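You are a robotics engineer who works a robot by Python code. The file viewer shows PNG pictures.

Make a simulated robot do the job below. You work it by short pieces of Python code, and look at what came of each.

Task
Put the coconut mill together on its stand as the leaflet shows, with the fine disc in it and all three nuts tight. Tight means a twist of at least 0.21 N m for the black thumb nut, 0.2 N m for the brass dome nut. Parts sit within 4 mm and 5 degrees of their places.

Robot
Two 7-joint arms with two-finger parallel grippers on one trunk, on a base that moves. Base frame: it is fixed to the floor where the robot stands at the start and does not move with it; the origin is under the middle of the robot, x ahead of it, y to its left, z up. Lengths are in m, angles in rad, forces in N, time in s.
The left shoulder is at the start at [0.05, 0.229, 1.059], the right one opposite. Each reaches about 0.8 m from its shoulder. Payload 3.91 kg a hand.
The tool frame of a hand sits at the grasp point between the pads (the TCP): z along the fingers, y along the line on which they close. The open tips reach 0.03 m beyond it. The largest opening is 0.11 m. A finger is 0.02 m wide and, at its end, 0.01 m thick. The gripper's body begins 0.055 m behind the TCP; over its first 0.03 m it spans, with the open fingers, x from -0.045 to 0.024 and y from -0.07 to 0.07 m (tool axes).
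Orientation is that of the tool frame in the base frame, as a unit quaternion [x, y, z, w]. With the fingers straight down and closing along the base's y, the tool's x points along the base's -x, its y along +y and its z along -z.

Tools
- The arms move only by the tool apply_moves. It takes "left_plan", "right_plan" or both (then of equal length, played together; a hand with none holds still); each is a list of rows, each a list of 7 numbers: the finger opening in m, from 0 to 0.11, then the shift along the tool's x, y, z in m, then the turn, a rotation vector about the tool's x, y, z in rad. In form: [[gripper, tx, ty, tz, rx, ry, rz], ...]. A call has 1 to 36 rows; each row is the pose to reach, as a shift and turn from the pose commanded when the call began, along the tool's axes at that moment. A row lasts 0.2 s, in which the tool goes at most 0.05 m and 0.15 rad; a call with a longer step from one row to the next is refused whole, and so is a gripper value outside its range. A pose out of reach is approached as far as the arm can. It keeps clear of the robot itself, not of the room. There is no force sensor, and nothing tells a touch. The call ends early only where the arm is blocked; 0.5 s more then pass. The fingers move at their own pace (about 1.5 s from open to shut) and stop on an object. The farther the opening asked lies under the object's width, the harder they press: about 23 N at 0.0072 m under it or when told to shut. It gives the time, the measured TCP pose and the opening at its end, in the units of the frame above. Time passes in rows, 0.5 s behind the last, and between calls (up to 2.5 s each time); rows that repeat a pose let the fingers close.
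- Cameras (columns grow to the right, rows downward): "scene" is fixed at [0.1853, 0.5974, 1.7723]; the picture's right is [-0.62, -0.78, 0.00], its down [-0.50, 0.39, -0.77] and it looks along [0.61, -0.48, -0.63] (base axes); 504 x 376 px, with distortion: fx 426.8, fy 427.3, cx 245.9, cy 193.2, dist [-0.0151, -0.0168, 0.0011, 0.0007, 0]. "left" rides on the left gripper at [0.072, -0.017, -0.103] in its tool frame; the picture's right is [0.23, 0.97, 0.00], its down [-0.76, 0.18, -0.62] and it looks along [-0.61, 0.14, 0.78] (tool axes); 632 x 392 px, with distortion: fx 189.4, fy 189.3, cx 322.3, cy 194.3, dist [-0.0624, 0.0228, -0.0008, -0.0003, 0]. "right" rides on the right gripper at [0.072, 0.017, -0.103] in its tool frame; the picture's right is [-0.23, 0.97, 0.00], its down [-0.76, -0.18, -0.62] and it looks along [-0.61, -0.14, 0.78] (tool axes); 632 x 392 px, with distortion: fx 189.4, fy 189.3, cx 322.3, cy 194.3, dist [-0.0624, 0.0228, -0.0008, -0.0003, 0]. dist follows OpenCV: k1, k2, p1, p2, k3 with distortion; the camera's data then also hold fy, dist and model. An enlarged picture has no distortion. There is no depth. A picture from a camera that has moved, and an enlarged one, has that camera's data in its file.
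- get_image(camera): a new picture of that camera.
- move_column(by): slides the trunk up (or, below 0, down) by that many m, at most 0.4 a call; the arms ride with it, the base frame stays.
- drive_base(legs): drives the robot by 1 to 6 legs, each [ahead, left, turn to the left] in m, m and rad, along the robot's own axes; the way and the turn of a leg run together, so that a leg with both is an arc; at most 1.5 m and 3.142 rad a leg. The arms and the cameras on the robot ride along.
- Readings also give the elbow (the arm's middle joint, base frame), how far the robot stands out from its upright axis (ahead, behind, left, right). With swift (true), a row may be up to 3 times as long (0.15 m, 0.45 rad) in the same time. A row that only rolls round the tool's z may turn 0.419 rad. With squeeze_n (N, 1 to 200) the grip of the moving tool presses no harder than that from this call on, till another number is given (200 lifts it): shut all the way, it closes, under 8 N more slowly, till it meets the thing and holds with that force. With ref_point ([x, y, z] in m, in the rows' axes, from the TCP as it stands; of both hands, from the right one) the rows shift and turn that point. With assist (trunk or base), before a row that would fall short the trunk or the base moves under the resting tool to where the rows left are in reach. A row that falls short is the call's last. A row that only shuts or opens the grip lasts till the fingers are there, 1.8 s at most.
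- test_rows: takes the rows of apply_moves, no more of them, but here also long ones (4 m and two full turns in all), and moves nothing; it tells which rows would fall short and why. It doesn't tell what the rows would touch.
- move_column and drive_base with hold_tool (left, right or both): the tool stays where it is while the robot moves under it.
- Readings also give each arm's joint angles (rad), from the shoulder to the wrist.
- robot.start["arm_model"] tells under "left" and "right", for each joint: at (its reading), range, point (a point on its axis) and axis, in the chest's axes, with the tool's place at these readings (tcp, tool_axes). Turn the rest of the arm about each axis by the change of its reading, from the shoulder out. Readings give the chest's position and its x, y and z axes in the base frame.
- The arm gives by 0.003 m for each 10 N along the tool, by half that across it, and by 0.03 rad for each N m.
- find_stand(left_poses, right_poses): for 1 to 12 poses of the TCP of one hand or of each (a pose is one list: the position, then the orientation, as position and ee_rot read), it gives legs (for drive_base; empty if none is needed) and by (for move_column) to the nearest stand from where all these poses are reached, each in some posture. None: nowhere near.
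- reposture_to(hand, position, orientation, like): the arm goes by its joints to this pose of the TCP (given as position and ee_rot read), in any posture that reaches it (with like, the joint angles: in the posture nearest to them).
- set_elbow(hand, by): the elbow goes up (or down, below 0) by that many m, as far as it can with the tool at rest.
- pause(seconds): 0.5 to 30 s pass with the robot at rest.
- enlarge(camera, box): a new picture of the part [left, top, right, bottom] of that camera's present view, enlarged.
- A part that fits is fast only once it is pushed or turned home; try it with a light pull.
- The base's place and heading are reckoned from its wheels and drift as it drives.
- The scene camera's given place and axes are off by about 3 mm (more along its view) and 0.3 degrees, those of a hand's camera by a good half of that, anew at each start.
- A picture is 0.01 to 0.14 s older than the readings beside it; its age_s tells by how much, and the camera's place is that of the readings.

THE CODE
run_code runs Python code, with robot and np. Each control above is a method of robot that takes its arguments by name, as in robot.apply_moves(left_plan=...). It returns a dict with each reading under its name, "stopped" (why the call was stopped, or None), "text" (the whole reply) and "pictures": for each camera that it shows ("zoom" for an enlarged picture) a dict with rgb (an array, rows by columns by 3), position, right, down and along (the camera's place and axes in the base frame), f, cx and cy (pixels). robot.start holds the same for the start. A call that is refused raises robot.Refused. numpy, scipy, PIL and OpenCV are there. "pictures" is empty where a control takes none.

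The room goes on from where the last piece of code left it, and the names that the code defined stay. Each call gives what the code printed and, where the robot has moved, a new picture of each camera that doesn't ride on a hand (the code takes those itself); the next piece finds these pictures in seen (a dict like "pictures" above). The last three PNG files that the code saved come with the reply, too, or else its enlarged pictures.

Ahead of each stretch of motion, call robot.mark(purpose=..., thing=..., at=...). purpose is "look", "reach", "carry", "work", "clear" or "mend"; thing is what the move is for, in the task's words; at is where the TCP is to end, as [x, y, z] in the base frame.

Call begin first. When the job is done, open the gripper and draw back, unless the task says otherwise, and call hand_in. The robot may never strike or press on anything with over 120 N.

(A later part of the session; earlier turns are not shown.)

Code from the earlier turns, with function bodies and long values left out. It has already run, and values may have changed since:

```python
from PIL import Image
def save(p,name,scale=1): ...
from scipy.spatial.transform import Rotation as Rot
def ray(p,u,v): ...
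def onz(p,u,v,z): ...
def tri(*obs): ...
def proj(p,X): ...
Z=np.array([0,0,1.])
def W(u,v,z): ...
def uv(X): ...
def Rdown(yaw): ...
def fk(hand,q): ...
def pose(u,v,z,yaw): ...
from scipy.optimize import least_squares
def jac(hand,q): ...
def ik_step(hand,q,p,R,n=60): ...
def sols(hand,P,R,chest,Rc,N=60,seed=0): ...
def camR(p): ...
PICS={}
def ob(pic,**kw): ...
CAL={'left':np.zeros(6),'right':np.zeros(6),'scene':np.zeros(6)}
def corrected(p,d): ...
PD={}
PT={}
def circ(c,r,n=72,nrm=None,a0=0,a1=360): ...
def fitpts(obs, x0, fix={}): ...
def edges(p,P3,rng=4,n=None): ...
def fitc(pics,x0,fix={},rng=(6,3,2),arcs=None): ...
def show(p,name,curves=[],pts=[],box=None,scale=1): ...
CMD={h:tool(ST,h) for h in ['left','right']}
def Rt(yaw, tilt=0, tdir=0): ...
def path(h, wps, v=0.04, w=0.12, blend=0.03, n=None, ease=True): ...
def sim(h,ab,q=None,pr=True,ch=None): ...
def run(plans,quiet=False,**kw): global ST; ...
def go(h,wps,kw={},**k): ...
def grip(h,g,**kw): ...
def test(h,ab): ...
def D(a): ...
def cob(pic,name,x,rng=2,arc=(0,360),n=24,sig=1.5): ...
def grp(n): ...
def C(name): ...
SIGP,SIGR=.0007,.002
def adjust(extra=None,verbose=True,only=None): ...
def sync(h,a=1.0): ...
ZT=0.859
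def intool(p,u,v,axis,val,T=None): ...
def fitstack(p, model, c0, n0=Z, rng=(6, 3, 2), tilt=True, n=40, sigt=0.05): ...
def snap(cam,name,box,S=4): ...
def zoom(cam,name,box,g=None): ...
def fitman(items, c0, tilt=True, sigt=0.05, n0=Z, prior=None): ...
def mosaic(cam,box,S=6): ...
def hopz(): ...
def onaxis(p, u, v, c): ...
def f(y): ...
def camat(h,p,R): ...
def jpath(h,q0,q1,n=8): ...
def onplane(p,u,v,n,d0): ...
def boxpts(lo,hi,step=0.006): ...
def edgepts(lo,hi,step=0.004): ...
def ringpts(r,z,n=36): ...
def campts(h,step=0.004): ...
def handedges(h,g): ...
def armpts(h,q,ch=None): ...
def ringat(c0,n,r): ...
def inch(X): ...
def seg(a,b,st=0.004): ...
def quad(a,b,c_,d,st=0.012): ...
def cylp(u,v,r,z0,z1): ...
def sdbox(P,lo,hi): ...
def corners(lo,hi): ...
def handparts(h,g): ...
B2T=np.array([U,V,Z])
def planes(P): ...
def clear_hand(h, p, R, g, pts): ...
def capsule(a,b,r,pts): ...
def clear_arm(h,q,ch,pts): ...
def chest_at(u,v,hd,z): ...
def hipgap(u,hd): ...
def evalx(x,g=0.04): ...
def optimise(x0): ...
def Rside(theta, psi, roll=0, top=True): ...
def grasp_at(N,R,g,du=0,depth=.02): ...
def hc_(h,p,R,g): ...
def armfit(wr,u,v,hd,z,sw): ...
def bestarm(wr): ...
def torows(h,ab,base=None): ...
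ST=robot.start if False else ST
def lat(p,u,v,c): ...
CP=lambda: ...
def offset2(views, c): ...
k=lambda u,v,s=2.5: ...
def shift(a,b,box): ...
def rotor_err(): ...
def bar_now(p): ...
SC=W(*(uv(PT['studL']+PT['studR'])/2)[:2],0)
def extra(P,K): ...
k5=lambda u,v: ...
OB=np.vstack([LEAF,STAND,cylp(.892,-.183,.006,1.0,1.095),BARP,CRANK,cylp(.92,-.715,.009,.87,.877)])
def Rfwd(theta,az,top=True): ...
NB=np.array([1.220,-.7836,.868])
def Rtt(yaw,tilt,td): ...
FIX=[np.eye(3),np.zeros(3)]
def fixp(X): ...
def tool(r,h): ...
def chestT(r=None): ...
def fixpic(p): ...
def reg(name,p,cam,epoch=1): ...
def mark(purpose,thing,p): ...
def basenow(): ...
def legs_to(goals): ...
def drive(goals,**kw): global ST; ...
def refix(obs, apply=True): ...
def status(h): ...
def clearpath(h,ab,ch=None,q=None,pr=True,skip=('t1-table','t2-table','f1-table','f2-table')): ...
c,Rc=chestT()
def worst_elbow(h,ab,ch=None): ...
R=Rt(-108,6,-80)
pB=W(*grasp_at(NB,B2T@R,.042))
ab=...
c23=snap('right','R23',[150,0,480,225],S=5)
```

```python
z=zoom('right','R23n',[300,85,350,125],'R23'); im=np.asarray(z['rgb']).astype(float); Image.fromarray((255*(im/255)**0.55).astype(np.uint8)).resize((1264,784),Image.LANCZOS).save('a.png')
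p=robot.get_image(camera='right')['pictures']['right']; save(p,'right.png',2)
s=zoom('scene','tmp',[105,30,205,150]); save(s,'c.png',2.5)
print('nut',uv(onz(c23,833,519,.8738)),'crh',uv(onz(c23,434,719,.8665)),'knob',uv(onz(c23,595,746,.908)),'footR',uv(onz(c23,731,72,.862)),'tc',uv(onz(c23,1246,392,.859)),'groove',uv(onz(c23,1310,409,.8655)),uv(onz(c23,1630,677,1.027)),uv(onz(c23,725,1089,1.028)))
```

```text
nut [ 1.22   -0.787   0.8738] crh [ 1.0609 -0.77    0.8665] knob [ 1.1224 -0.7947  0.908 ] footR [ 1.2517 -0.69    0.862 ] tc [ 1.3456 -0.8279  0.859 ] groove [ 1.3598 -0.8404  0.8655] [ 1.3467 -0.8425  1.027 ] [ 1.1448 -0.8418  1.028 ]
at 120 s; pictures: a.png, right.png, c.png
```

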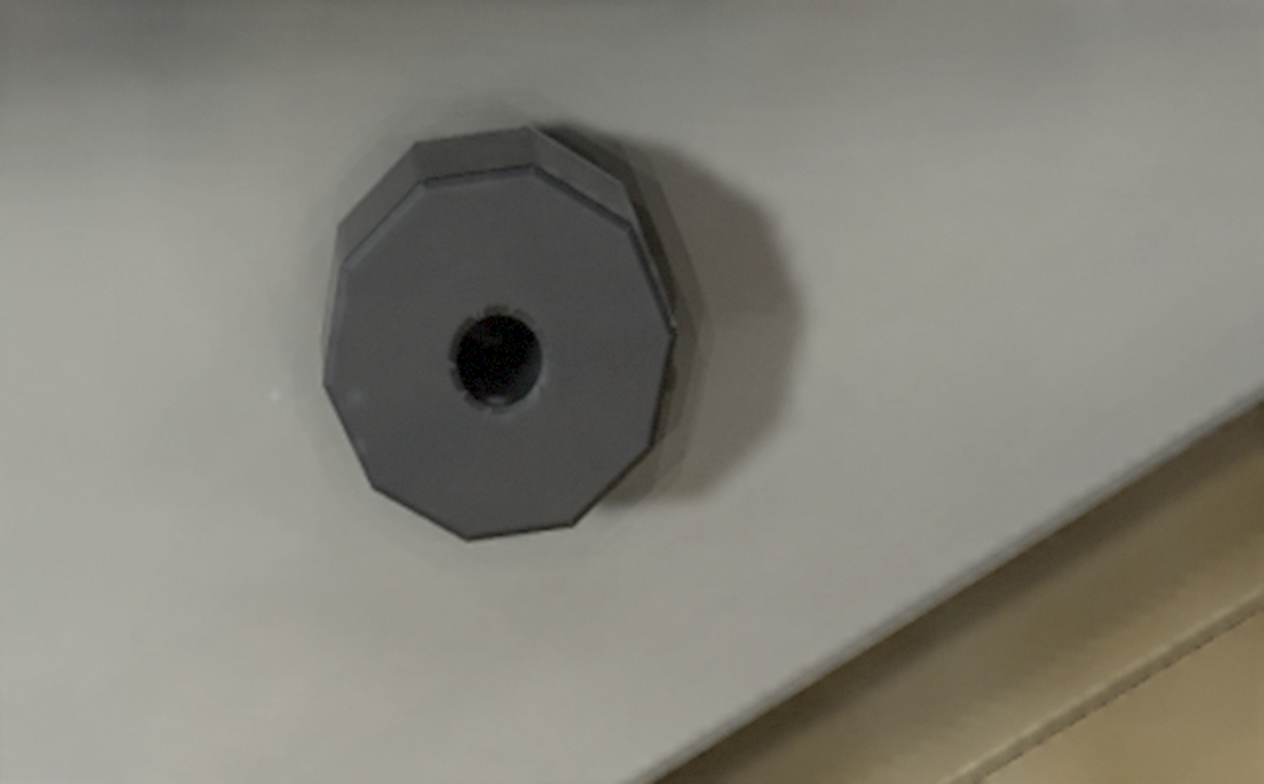

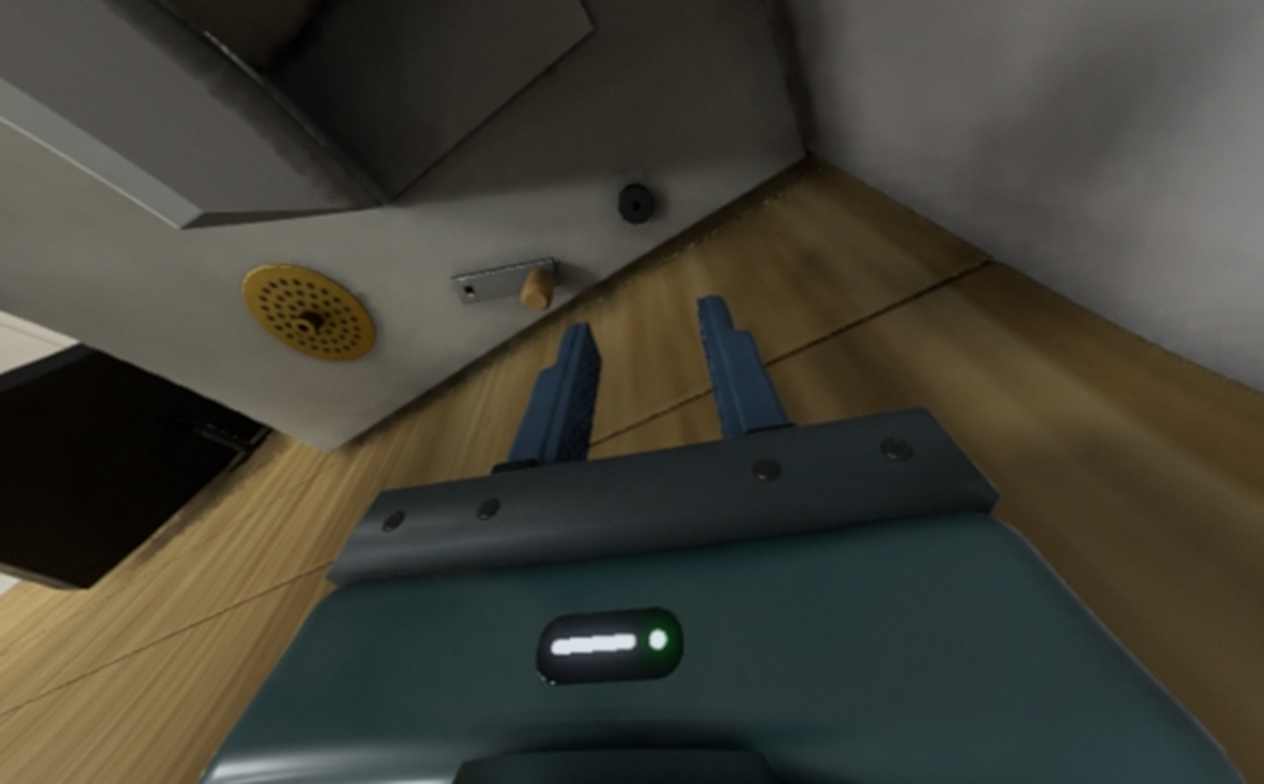

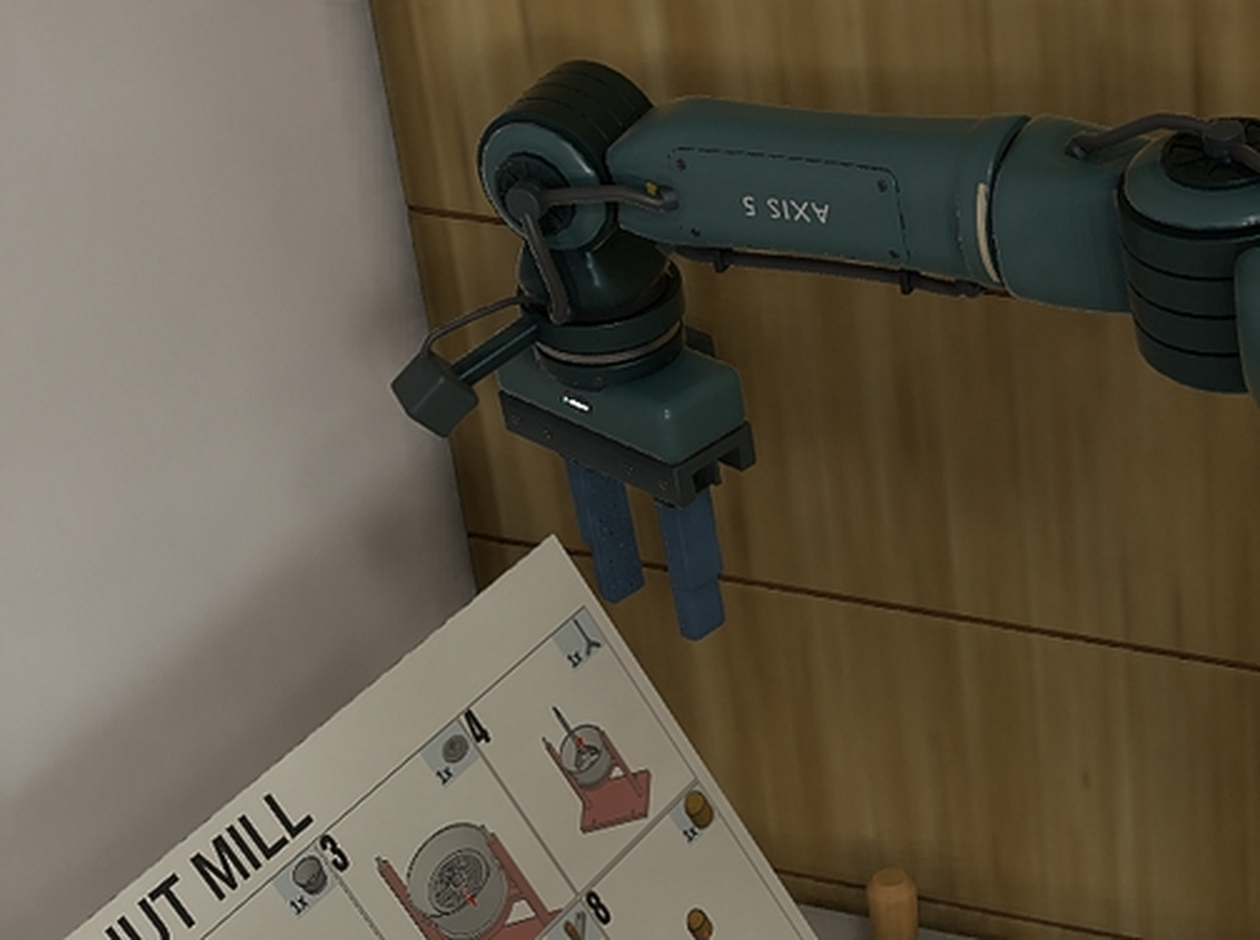

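```python
k2=lambda u,v:k(u,v,2)
def polyfit(p,pts,z,n):
    P=np.array([uv(onz(p,u,v,z))[:2] for u,v in pts]); 
    x=least_squares(lambda x:(np.linalg.norm(P-x[:2],axis=1)-x[2])*1e3,[*P.mean(0),.013]).x
    a=np.arctan2(*(P-x[:2]).T[::-1]); return x,np.degrees(np.angle(np.exp(1j*n*a).mean())/n)
z=C('R23n'); x,a=polyfit(z,[k2(*q) for q in [(425,180),(534,165),(630,222),(675,329),(653,446),(575,526),(469,541),(373,488),(324,382),(343,266)]],.8735,10); print(x,a,'flat normals',[round(a+18+36*i,1) for i in (-2,-1,0)])
print('hole',fitpts([(z,[k2(*q) for q in [(456,360),(542,358),(498,313),(498,406)]])],[*x[:2],.8735,.003],fix={2:.8735}),fitpts([(z,[k2(*q) for q in [(449,361),(548,358),(498,305),(498,413)]])],[*x[:2],.8735,.003],fix={2:.8735}))
pr=corrected(fixpic(p),CAL['right']); print('top corner',uv(onplane(pr,200/2,213/2,Z,1.119)),uv(onplane(pr,181/2,228/2,Z,1.123)))
NB=np.array([x[0],x[1],.868])
for yaw in sorted({a+18+36*i-90 for i in (-2,-1,0)}):
    R=Rt(yaw,6,-80); pB=W(*grasp_at(NB,B2T@R,.04)); print(round(yaw,1),uv(pB))
    ab=path('right',[(pB+W(0,.003,.13),R,.04),(pB,R)],v=0.025); clearpath('right',ab)
```

```text
[ 1.2202 -0.7875  0.014 ] 11.605378047322597 flat normals [np.float64(-42.4), np.float64(-6.4), np.float64(29.6)]
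hole (array([ 1.2201, -0.7875,  0.8735,  0.0034]), 0.028909594004664606) (array([ 1.2201, -0.7875,  0.8735,  0.0039]), 0.049933793988447744)
top corner [ 1.2045 -0.6879  1.119 ] [ 1.205  -0.6887  1.123 ]
-132.4 [ 1.2198 -0.7855  0.894 ]
bump-wall 21; bump-wall 20; bump-wall 19; body-wall 17; body-wall 14; body-wall 12; body-wall 11; body-wall 10; body-wall 10; body-wall 9; body-wall 9; body-wall 9 
  q [ 1.36  1.04 -1.96  0.59 -1.24  1.14 -0.94] el [ 0.943 -0.705  1.193]
-96.4 [ 1.2198 -0.7855  0.8927]
bump-wall 22; bump-wall 21; stalk 14; stalk 9; stalk 12; bump-wall 19; bump-wall 18; bump-wall 17; bump-wall 17; bump-wall 17 
  q [ 1.35  1.04 -1.96  0.59 -1.24  1.13 -1.57] el [ 0.943 -0.705  1.192]
-60.4 [ 1.2198 -0.7855  0.8929]
bump-wall 22; bump-wall 22; bump-wall 24; cam 20; cam 10; cam 3; cam -2; cam -3; cam -7; cam -10; cam -5; cam 3; bump-wall 13; bump-wall 13; bump-wall 13 
  q [ 1.35  1.04 -1.95  0.59 -1.25  1.14 -2.2 ] el [ 0.943 -0.705  1.192]
at 120 s; pictures: none, as the robot has not moved
```

```python
sync('right',0.5)
R=Rt(-96.4,5,-86.4); pB=W(*grasp_at(NB,B2T@R,.04,depth=.021)); print(uv(pB))
ab=path('right',[(pB+W(0,.001,.085),Rt(-107,5,-86),.04),(pB+Z*.025,R)],v=0.025); clearpath('right',ab); print(test('right',ab))
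run({'right':ab})
z=zoom('right','R24',[270,110,380,200]); im=np.asarray(z['rgb']).astype(float); Image.fromarray((255*(im/255)**0.6).astype(np.uint8)).resize((1264,784),Image.LANCZOS).save('a.png')
print(proj(z,W(NB[0],NB[1],.8735))*2)
```

```text
[ 1.2201 -0.7857  0.8922]
bump-wall 21; bump-wall 20; bump-wall 18; bump-wall 16; bump-wall 15; bump-wall 14; bump-wall 15; bump-wall 16; bump-wall 16 
  q [ 1.41  1.07 -1.95  0.62 -1.27  1.2  -1.57] el [ 0.941 -0.711  1.204]
every row is in reach
right t 121.9 tcp [ 1.2184 -0.7864  0.9177] err mm [-1.7 -0.7  0.5] mrad [ 2. -2. -3.] grip 0.0406 
   q [1.4, 1.082, -1.911, 0.637, -1.299, 1.201, -1.559] elbow [ 0.937 -0.714  1.204] chest [ 0.567 -0.327  1.237] stopped None
[[625.9457 395.5204]]
at 122 s; pictures: scene, a.png
```

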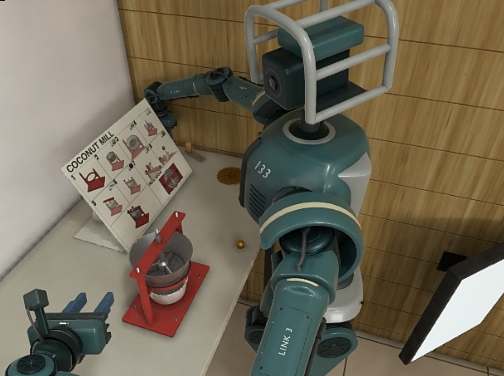

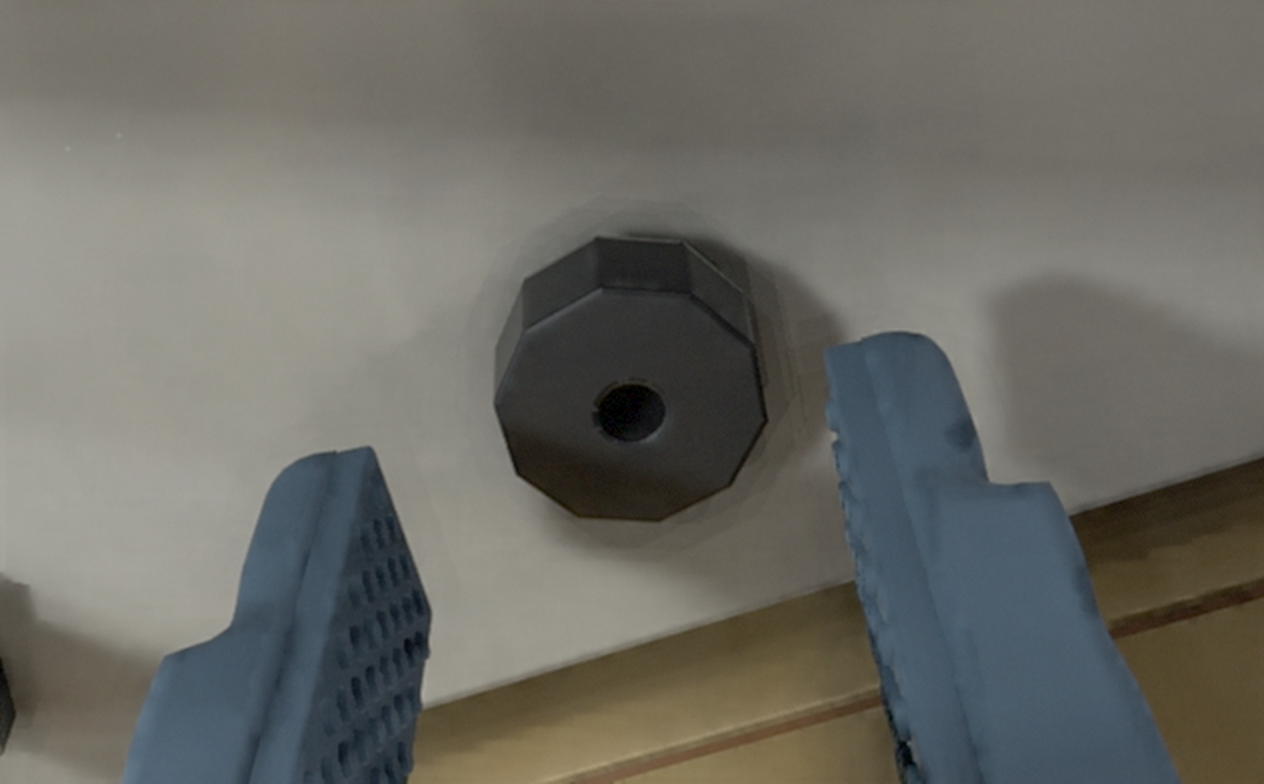

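```python
MOUNT={'left':(np.array([.072,-.017,-.103]),np.array([[.2296,.9733,0],[-.7605,.1794,-.6240],[-.6073,.1433,.7814]]).T),'right':(np.array([.072,.017,-.103]),np.array([[-.2296,.9733,0],[-.7605,-.1794,-.6240],[-.6073,-.1433,.7814]]).T)}
def toolpic(name):
    # the picture with its camera given in the tool's own axes
    p=dict(PICS[name]); o,Rm=MOUNT[p['cam']]; p['position']=o; p['right'],p['down'],p['along']=Rm.T; return corrected(p,CAL[p['cam']])
def toolof(name):
    c_=C(name); t=toolpic(name); R=camR(c_)@camR(t).T; return c_['position']-R@t['position'],R
def nutfit(p,pts,c0,Rz,r=.0139,n=10):
    # polygon of known size in the plane normal to Rz[:,2]; returns centre and corner angle
    def f(x):
        res=[]
        for u,v in pts:
            X=Rz.T@(onplane(p,u,v,Rz[:,2],x[:3]@Rz[:,2])-x[:3]); res.append((np.hypot(X[0],X[1])-r)*1e3)
        return res
    x=least_squares(f,np.array(c0,float),x_scale=1e-3).x
    a=[np.arctan2(*(Rz.T@(onplane(p,u,v,Rz[:,2],x@Rz[:,2])-x))[1::-1]) for u,v in pts]
    return x,np.degrees(np.angle(np.exp(1j*n*np.array(a)).mean())/n)
z=C('R24'); pts=[k2(*q) for q in [(602,288),(691,293),(756,346),(768,420),(731,486),(660,521),(579,517),(517,475),(494,404),(524,331)]]
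x,a=nutfit(z,pts,W(1.22,-.787,.8735),B2T.T); print(uv(x),a,'at table height',uv(onz(z,*k2(630,411),.8735)))
t,Rc_=toolof('R24'); print('tool by camera',uv(t),'cmd',uv(CMD['right'][0]))
```

```text
[ 1.2206 -0.7876  0.8765] 11.442212971582672 at table height [ 1.2199 -0.7893  0.8735]
tool by camera [ 1.2185 -0.7841  0.9194] cmd [ 1.2201 -0.7857  0.9172]
at 122 s; pictures: none, as the robot has not moved
```

```python
p0,R0=CMD['right']
go('right',[(p0+W(.0018,-.0018,-.0248),None,0.036)],v=0.012)
run({'right':[(*CMD['right'],0.0)]*2})
def gam(p,name,g=0.6,s=2):
    im=np.asarray(p['rgb']).astype(float); im=Image.fromarray((255*(im/255)**g).astype(np.uint8)); im.resize((int(im.width*s),int(im.height*s)),Image.LANCZOS).save(name)
z=zoom('right','R25',[280,130,370,200]); gam(z,'a.png')
```

```text
right t 123.0 tcp [ 1.2201 -0.7871  0.8946] err mm [-1.8  0.4  2.2] mrad [ 4. -1. -3.] grip 0.0359 
   q [1.307, 1.011, -1.883, 0.503, -1.241, 1.173, -1.625] elbow [ 0.947 -0.697  1.186] chest [ 0.567 -0.327  1.237] stopped None
right t 123.7 tcp [ 1.2201 -0.7871  0.8946] err mm [-1.8  0.4  2.2] mrad [ 4. -1. -3.] grip 0.0268 
   q [1.307, 1.011, -1.883, 0.503, -1.241, 1.173, -1.625] elbow [ 0.947 -0.697  1.186] chest [ 0.567 -0.327  1.237] stopped None
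at 124 s; pictures: scene, a.png
```

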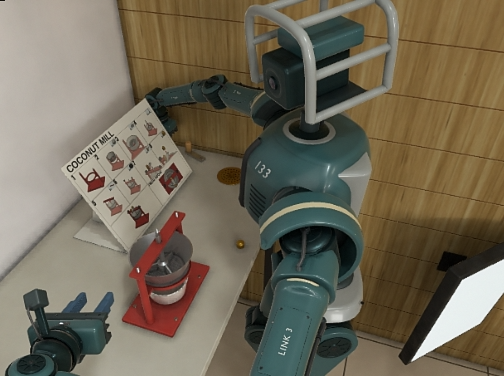

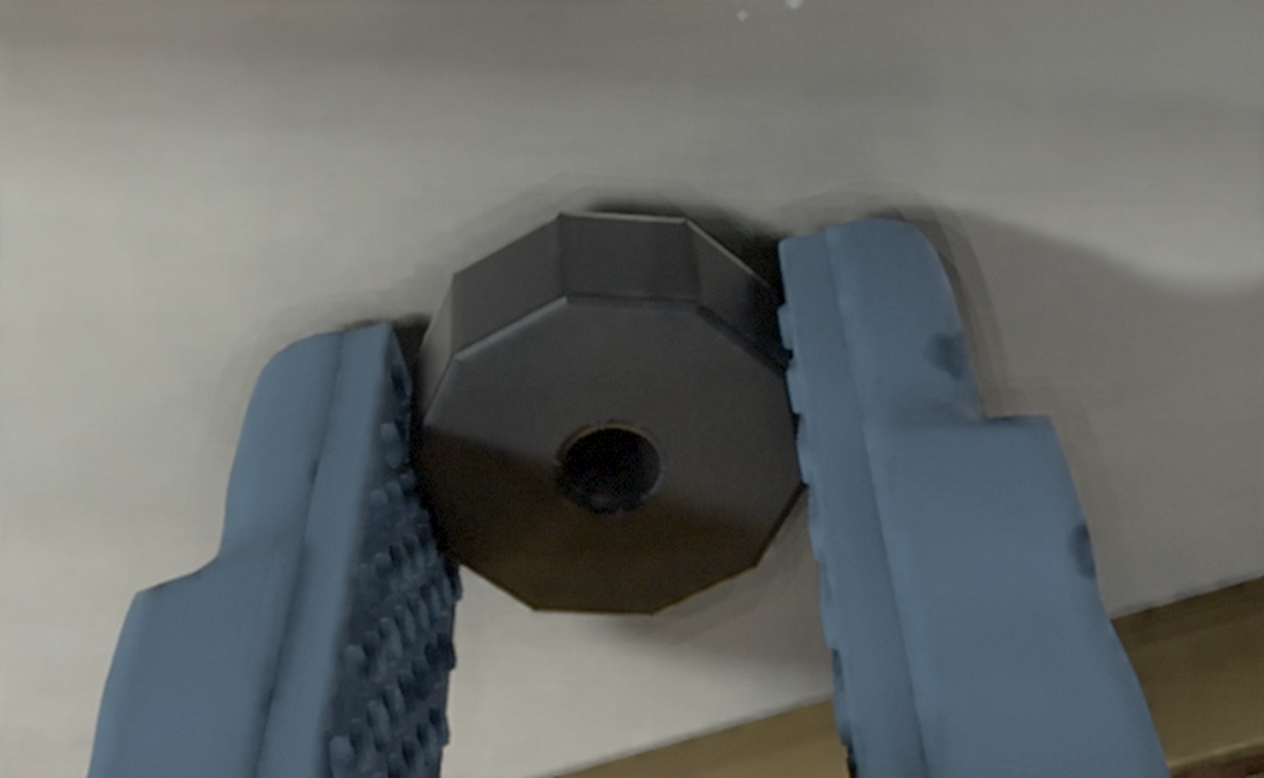

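```python
tp=toolpic('R25'); t,Rt_=toolof('R25'); nax=-(CMD['right'][1].T@Z); 
def frame_z(n): 
    x=np.array([1.,0,0])-n*n[0]; x/=np.linalg.norm(x); return np.array([x,np.cross(n,x),n]).T
pts=[k2(*q) for q in [(567,297),(698,303),(806,484),(756,568),(652,615),(534,610),(423,428),(456,353)]]
for r_ in (.0139,.0142):
    x,a=nutfit(tp,pts,[0,0,.019],frame_z(nax),r=r_); print(r_,x,a)
NUT=nutfit(tp,pts,[0,0,.019],frame_z(nax),r=.0141)[0]; print('axis',nax,'table in tool',(t[2]-ZT))
NH=0.0145
def hand_for(nb,yaw,h='right'):
    # tool pose that puts the held nut's bottom centre at nb, axis upright
    R=Rt(yaw)@frame_z(nax).T; return nb-R@(NUT+nax*NH),R
SR=PT['studR']; p1,R1_=hand_for(SR+Z*0.035,85)
p0,R0=CMD['right']
ab=path('right',[(p0+W(-.002,.001,.07),Rt(-107,5,-86),None,.03),(p0+W(-.002,.003,.16),Rt(-107,5,-86),None,.03),(p0+W(-.014,.01,.26),),(W(1.17,-.64,1.2),Rt(-70,4,-86)),(W(1.05,-.42,1.19),Rt(10)),(p1+Z*.03,R1_),(p1,R1_)],v=0.045,w=0.26,blend=0.025)
print(len(ab),test('right',ab)); o=clearpath('right',ab); print(min(b for a,b in worst_elbow('right',ab)))
q=o[-1][0]; pr_=[]
o2=sim('right',[hand_for(SR,y)+(0,) for y in np.arange(85,-250,-15)],q)
```

```text
0.0139 [0.0001 0.0001 0.0202] 1.9845971254899313
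0.0142 [-0.0015 -0.0003  0.0229] 1.984597114559028
axis [ 0.0858 -0.0151  0.9962] table in tool 0.03586729558720769
24 every row is in reach
bump-wall 14; bump-wall 13; bump-wall 12; bump-wall 13; bump-wall 13; bump-wall 14; bump-wall 17; bump-wall 21; elbow 37; t1 29; t1 44; elbow 49; elbow 50; elbow 53; elbow 61; elbow 73; elbow 90; body 100; body 100; t1 122; t1 93; t1 73; t2 53; t2 40 
  q [ 1.9   0.6  -1.58  2.19 -1.27  1.47 -2.67] el [ 0.988 -0.582  1.324]
-0.75
0 [ 1.84  0.6  -1.65  2.22 -1.37  1.42 -2.65] el [ 0.993 -0.58   1.308] wr [ 0.894 -0.296  1.29 ] err 0.0000
4 [ 1.94  0.54 -1.72  2.24 -1.39  1.4  -1.54] el [ 0.988 -0.564  1.333] wr [ 0.877 -0.288  1.29 ] err 0.0000
8 [ 2.01  0.46 -1.8   2.19 -1.31  1.4  -0.51] el [ 0.982 -0.542  1.356] wr [ 0.875 -0.268  1.29 ] err 0.0000
12 [ 2.08  0.42 -1.89  2.12 -1.18  1.35  0.44] el [ 0.974 -0.534  1.374] wr [ 0.891 -0.258  1.29 ] err 0.0000
16 [ 2.18  0.43 -2.01  2.1  -1.06  1.22  1.36] el [ 0.962 -0.543  1.395] wr [ 0.909 -0.266  1.29 ] err 0.0000
20 [ 2.33  0.43 -2.17  2.15 -0.97  1.01  2.31] el [ 0.938 -0.551  1.429] wr [ 0.91  -0.286  1.29 ] err 0.0000
22 [ 2.44  0.38 -2.26  2.19 -0.92  0.89  2.8 ] el [ 0.918 -0.546  1.452] wr [ 0.904 -0.293  1.29 ] err 0.0000
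at 124 s; pictures: scene
```

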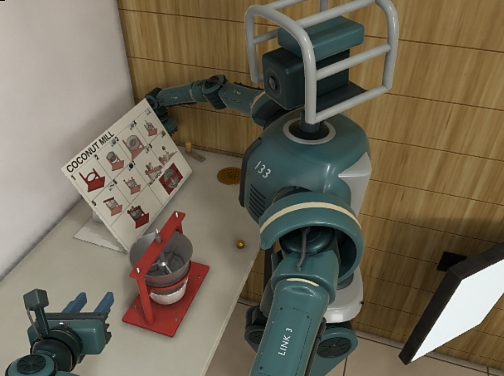

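```python
RN=.01402; NUT=nutfit(tp,pts,[0,0,.019],frame_z(nax),r=RN)[0]; print(NUT)
p1,R1_=hand_for(SR+Z*0.035,88)
ab=path('right',[(p0+W(-.002,.002,.07),Rt(-107,5,-86),None,.03),(p0+W(-.002,.004,.16),Rt(-107,5,-86),None,.03),(p0+W(-.014,.01,.26),),(W(1.17,-.64,1.2),Rt(-70,4,-86)),(W(1.05,-.42,1.19),Rt(10)),(p1+Z*.03,R1_),(p1,R1_,None,.03)],v=0.045,w=0.24,blend=0.025)
mark('carry','black thumb nut',hand_for(SR,88)[0])
run({'right':ab},swift=True)
z=zoom('right','R26n',[280,130,370,200],'R26'); print('nut in hand',shift(C('R25'),z,[270,200,345,270]))
c26=snap('right','R26',[230,20,420,225],S=6); gam(c26,'b.png',.8,1)
s=zoom('scene','S26',[158,185,200,230]); save(s,'a.png',2)
p=robot.get_image(camera='left')['pictures']['left']; save(p,'left.png',2)
```

```text
[-0.0005 -0.0001  0.0213]
right t 129.1 tcp [ 0.8926 -0.2795  1.1364] err mm [-0.4 -0.1  1.1] mrad [ 3. -2. -2.] grip 0.0268 
   q [1.892, 0.607, -1.583, 2.201, -1.281, 1.468, -2.724] elbow [ 0.991 -0.582  1.324] chest [ 0.567 -0.326  1.24 ] stopped None
nut in hand (array([  26.8572, -104.3273]), 0.7698391675949097)
at 129 s; pictures: scene, b.png, a.png, left.png
```

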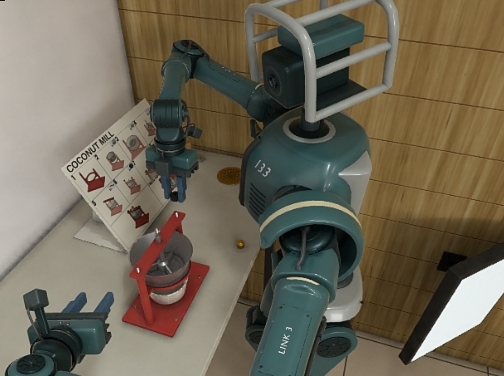

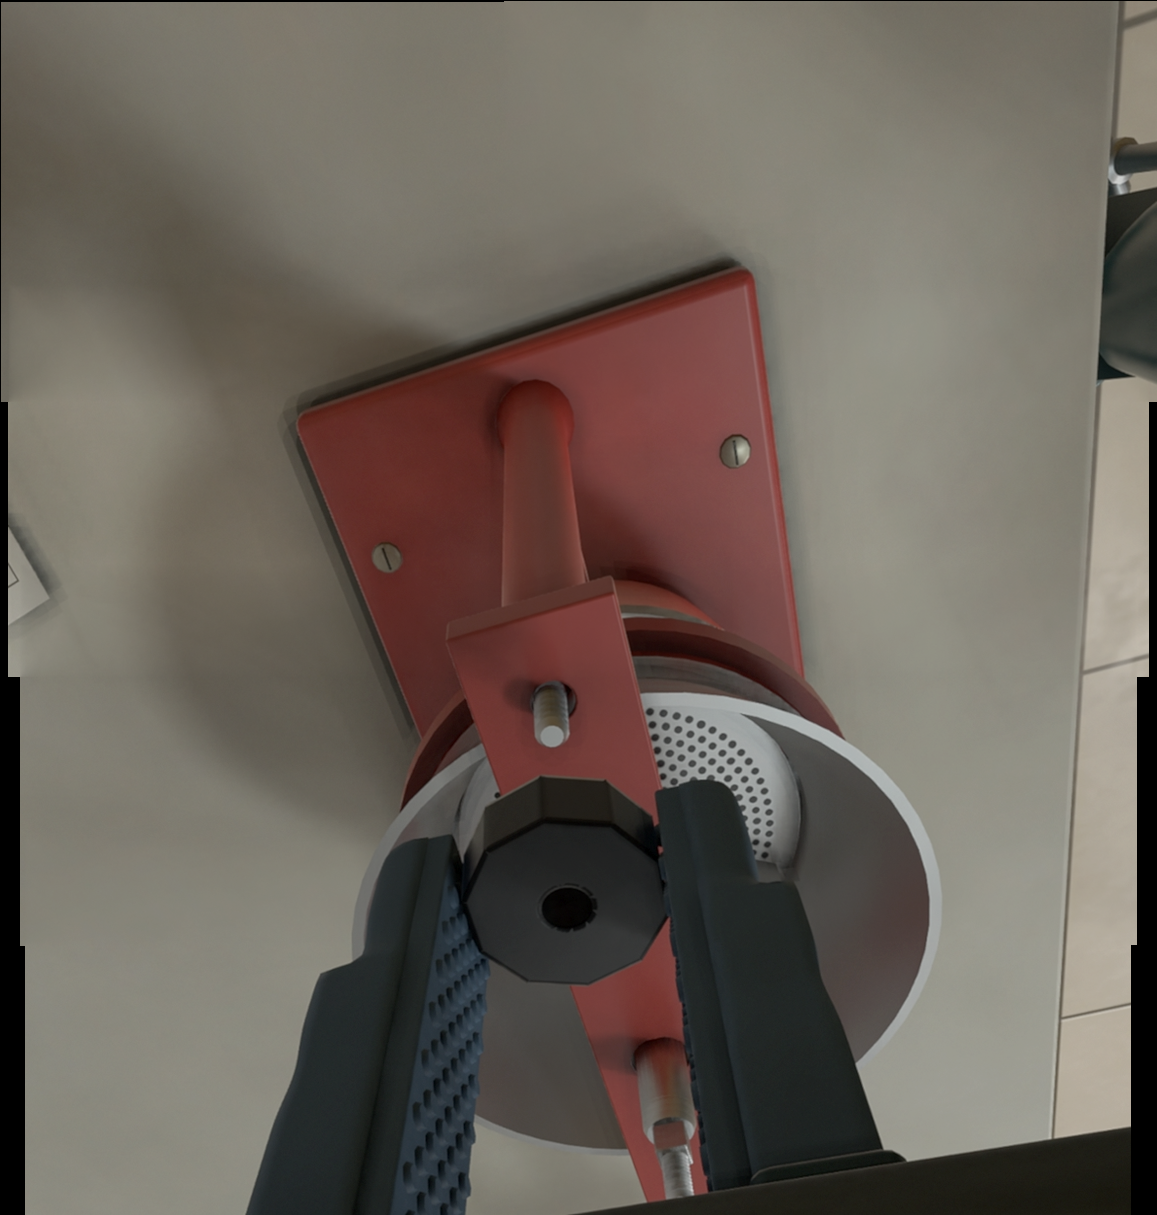

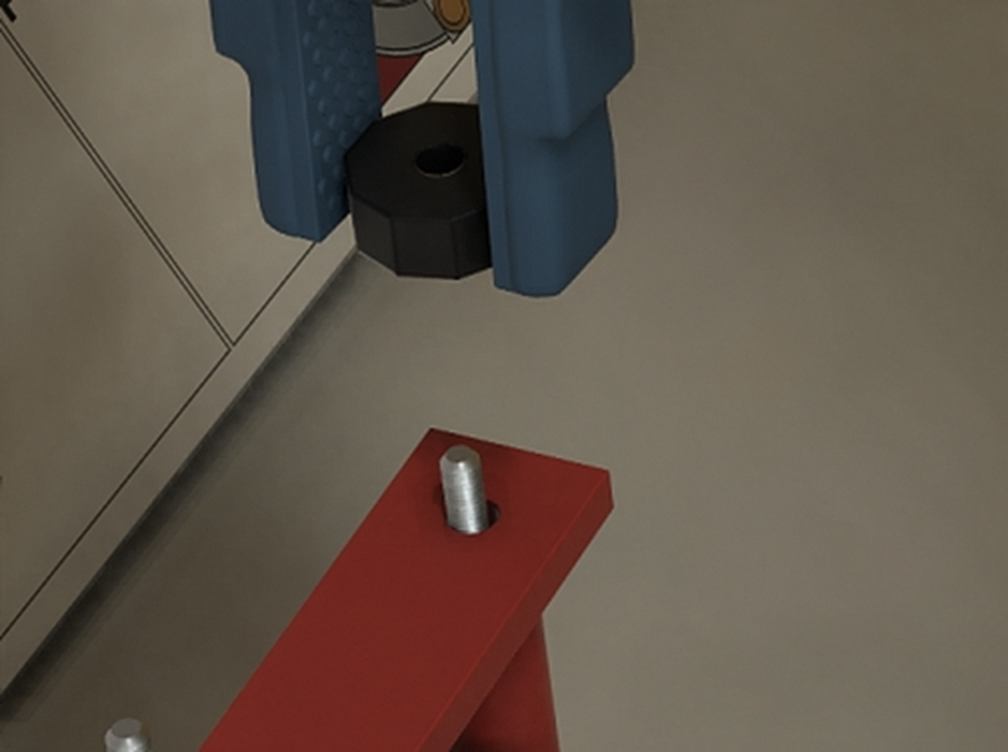

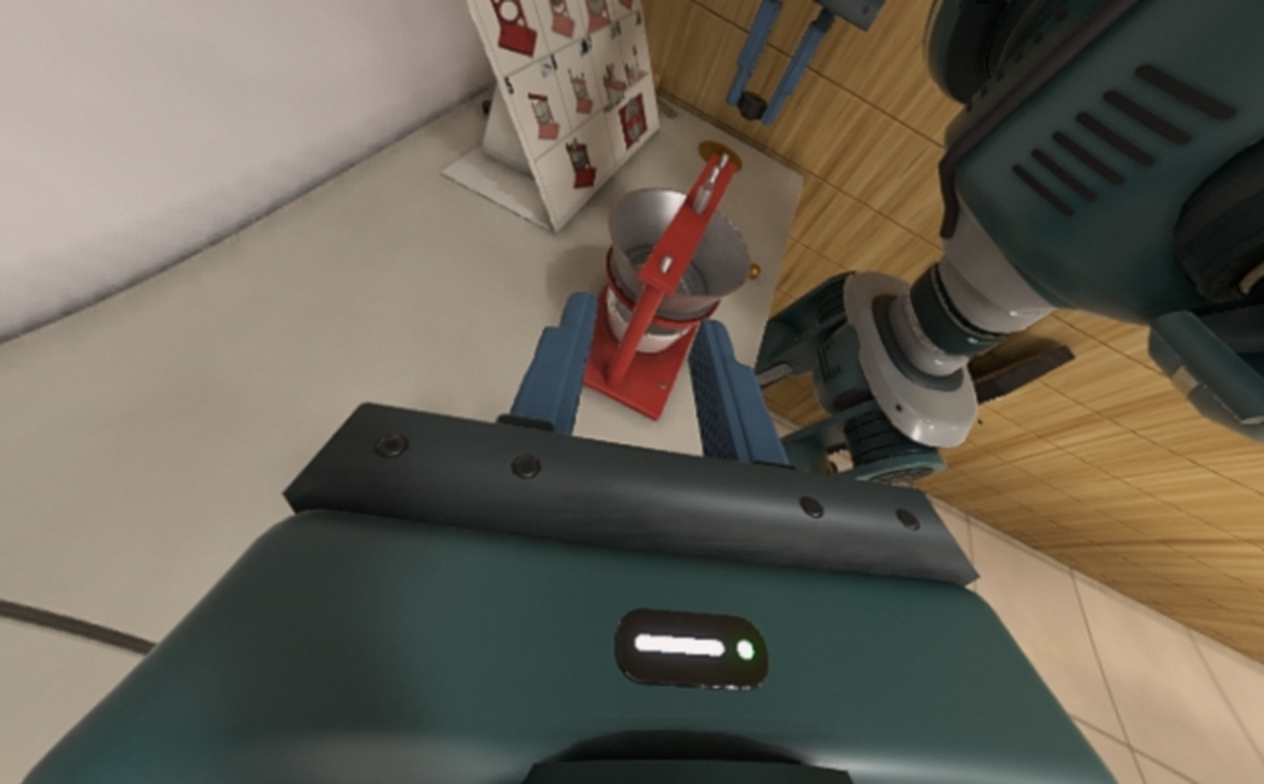

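```python
import inspect
status('right'); print(NH, nax, NUT)
p,R=tool(ST,'right'); nb=p+R@(NUT+nax*NH); print('nut bottom',uv(nb),'axis',uv(R@nax)); print(uv(PT['studR']) if PT['studR'][0]>0.9 else PT['studR'],PT['studR'],SR)
S=zoom('scene','S27',[140,170,220,250]); save(S,'a.png',2)
L=zoom('left','L27',[330,20,420,110]); save(L,'b.png',2)
Rr=zoom('right','R27',[260,90,380,210]); save(Rr,'c.png',2)
print(S['rgb'].shape,L['rgb'].shape,Rr['rgb'].shape)
```

```text
right t 129.1 tcp [ 0.8926 -0.2795  1.1364] err mm [-0.4 -0.1  1.1] mrad [ 3. -2. -2.] grip 0.0268 
   q [1.892, 0.607, -1.583, 2.201, -1.281, 1.468, -2.724] elbow [ 0.991 -0.582  1.324] chest [ 0.567 -0.326  1.24 ] stopped None
0.0145 [ 0.0858 -0.0151  0.9962] [-0.0005 -0.0001  0.0213]
nut bottom [ 0.8925 -0.277   1.1007] axis [ 0.0015  0.0029 -1.    ]
[ 0.8928 -0.2771  1.0646] [0.9017 0.2468 1.0646] [0.9017 0.2468 1.0646]
(376, 504, 3) (389, 632, 3) (389, 632, 3)
at 129 s; pictures: a.png, b.png, c.png
```

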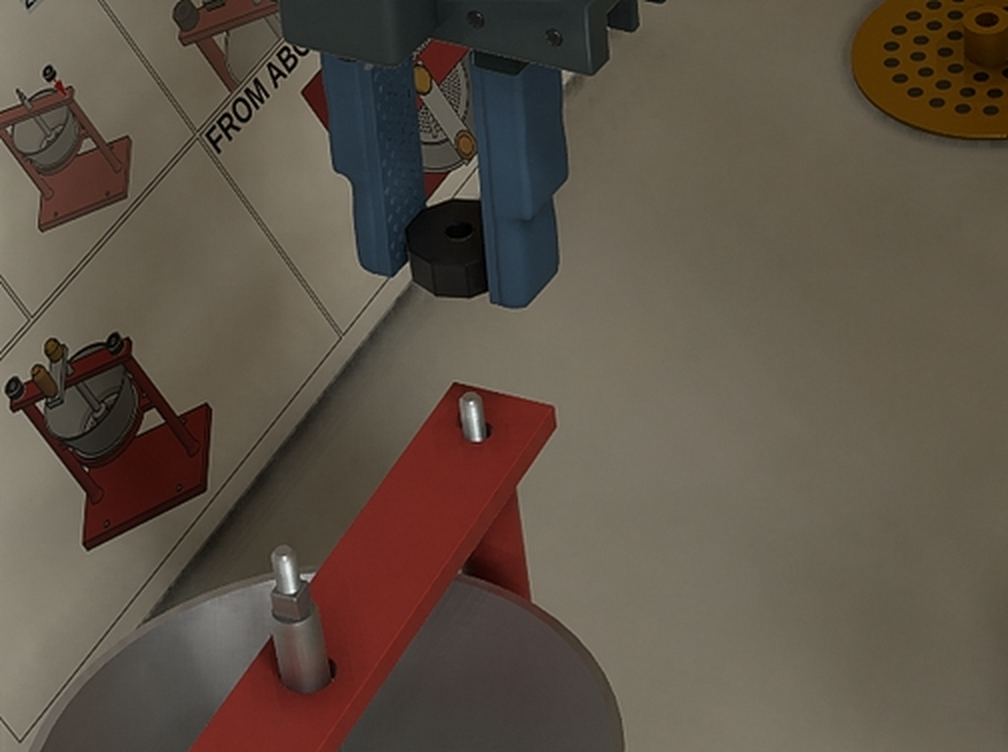

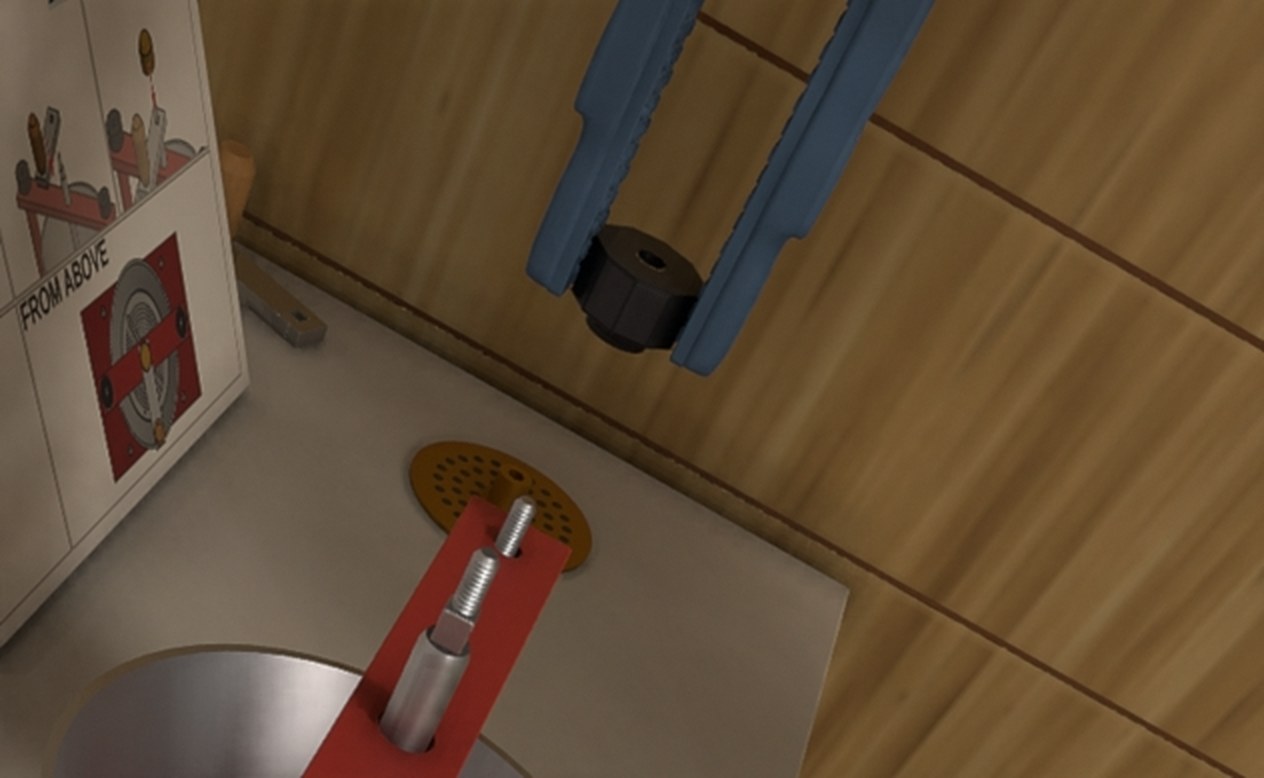

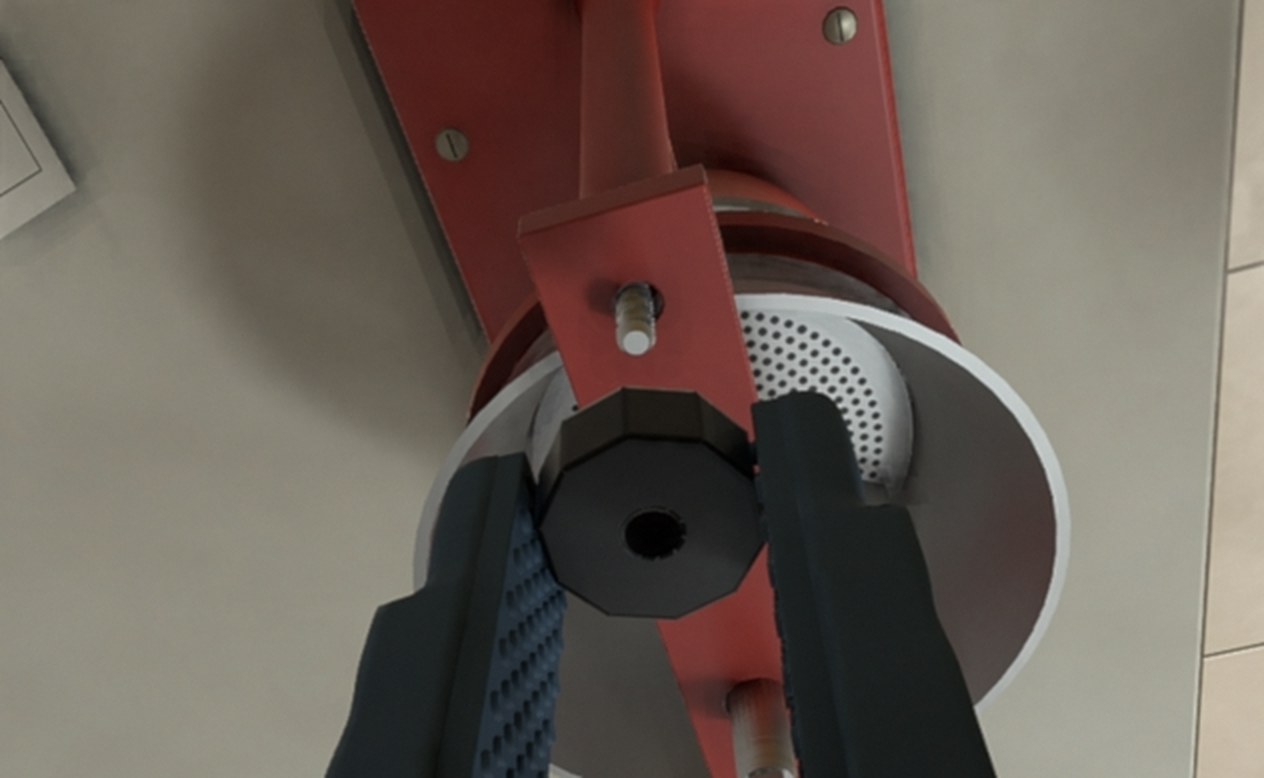

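```python
c=uv(SR)
S,L,Rr=C('S27'),C('L27'),C('R27')
print(offset2([(S,k2(471,398),k2(459,231)),(L,k2(526,502),k2(652,259)),(Rr,k2(636,341),k2(655,533))],c))
for nm,P,a,b in [('S',S,k2(471,398),k2(459,231)),('L',L,k2(526,502),k2(652,259)),('R',Rr,k2(636,341),k2(655,533))]:
    print(nm,onaxis(P,*a,c),onaxis(P,*b,c), uv(ray(P,*a)[1]))
X1,e1=tri((S,*k2(471,398)),(L,*k2(526,502)),(Rr,*k2(636,341)))
X2,e2=tri((S,*k2(459,231)),(L,*k2(652,259)),(Rr,*k2(655,533)))
print(uv(X1),e1,uv(X2),e2,uv(X2-X1))
```

```text
misses mm [-2.77 -1.81  1.07] resid [-0.01  0.03  0.02]
[-0.0017 -0.0026]
S (np.float64(1.0646089383473605), array(-0.0003)) (np.float64(1.1207545168903998), array(-0.003)) [ 0.3973 -0.6404 -0.6573]
L (np.float64(1.064242191681128), array(0.0013)) (np.float64(1.119757385870216), array(-0.0005)) [ 0.0371 -0.9128 -0.4067]
R (np.float64(1.0672580926602215), array(0.0014)) (np.float64(1.1155604298851702), array(0.0025)) [ 0.1009  0.4573 -0.8836]
[ 0.8926 -0.276   1.0651] [0.0007 0.0015 0.001 ] [ 0.8911 -0.2795  1.1193] [0.0005 0.0014 0.0012] [-0.0016 -0.0035  0.0542]
at 129 s; pictures: none, as the robot has not moved
```

```python
X=W(0.8911,-0.2797,1.112)
q=proj(C('S27'),X)[0]; 
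sc=robot.get_image(camera='scene')['pictures']['scene']; reg('S27f',sc,'scene',1); q=proj(C('S27f'),X)[0]; print(q)
Sn=snap('scene','S27n',[int(q[0])-12,int(q[1])-12,int(q[0])+12,int(q[1])+12],S=6); print(Sn['rgb'].shape)
lf=robot.get_image(camera='left')['pictures']['left']; reg('L27f',lf,'left',1); q=proj(C('L27f'),X)[0]; print(q)
Ln=zoom('left','L27n',[q[0]-20,q[1]-14,q[0]+20,q[1]+14]); 
Sn=zoom('scene','S27n',[168,185,198,207])
gam(Sn,'a.png',0.5,2); gam(Ln,'b.png',0.5,2)
```

```text
[175.388  196.9629]
(376, 504, 3)
[376.4508  53.6288]
at 129 s; pictures: a.png, b.png
```

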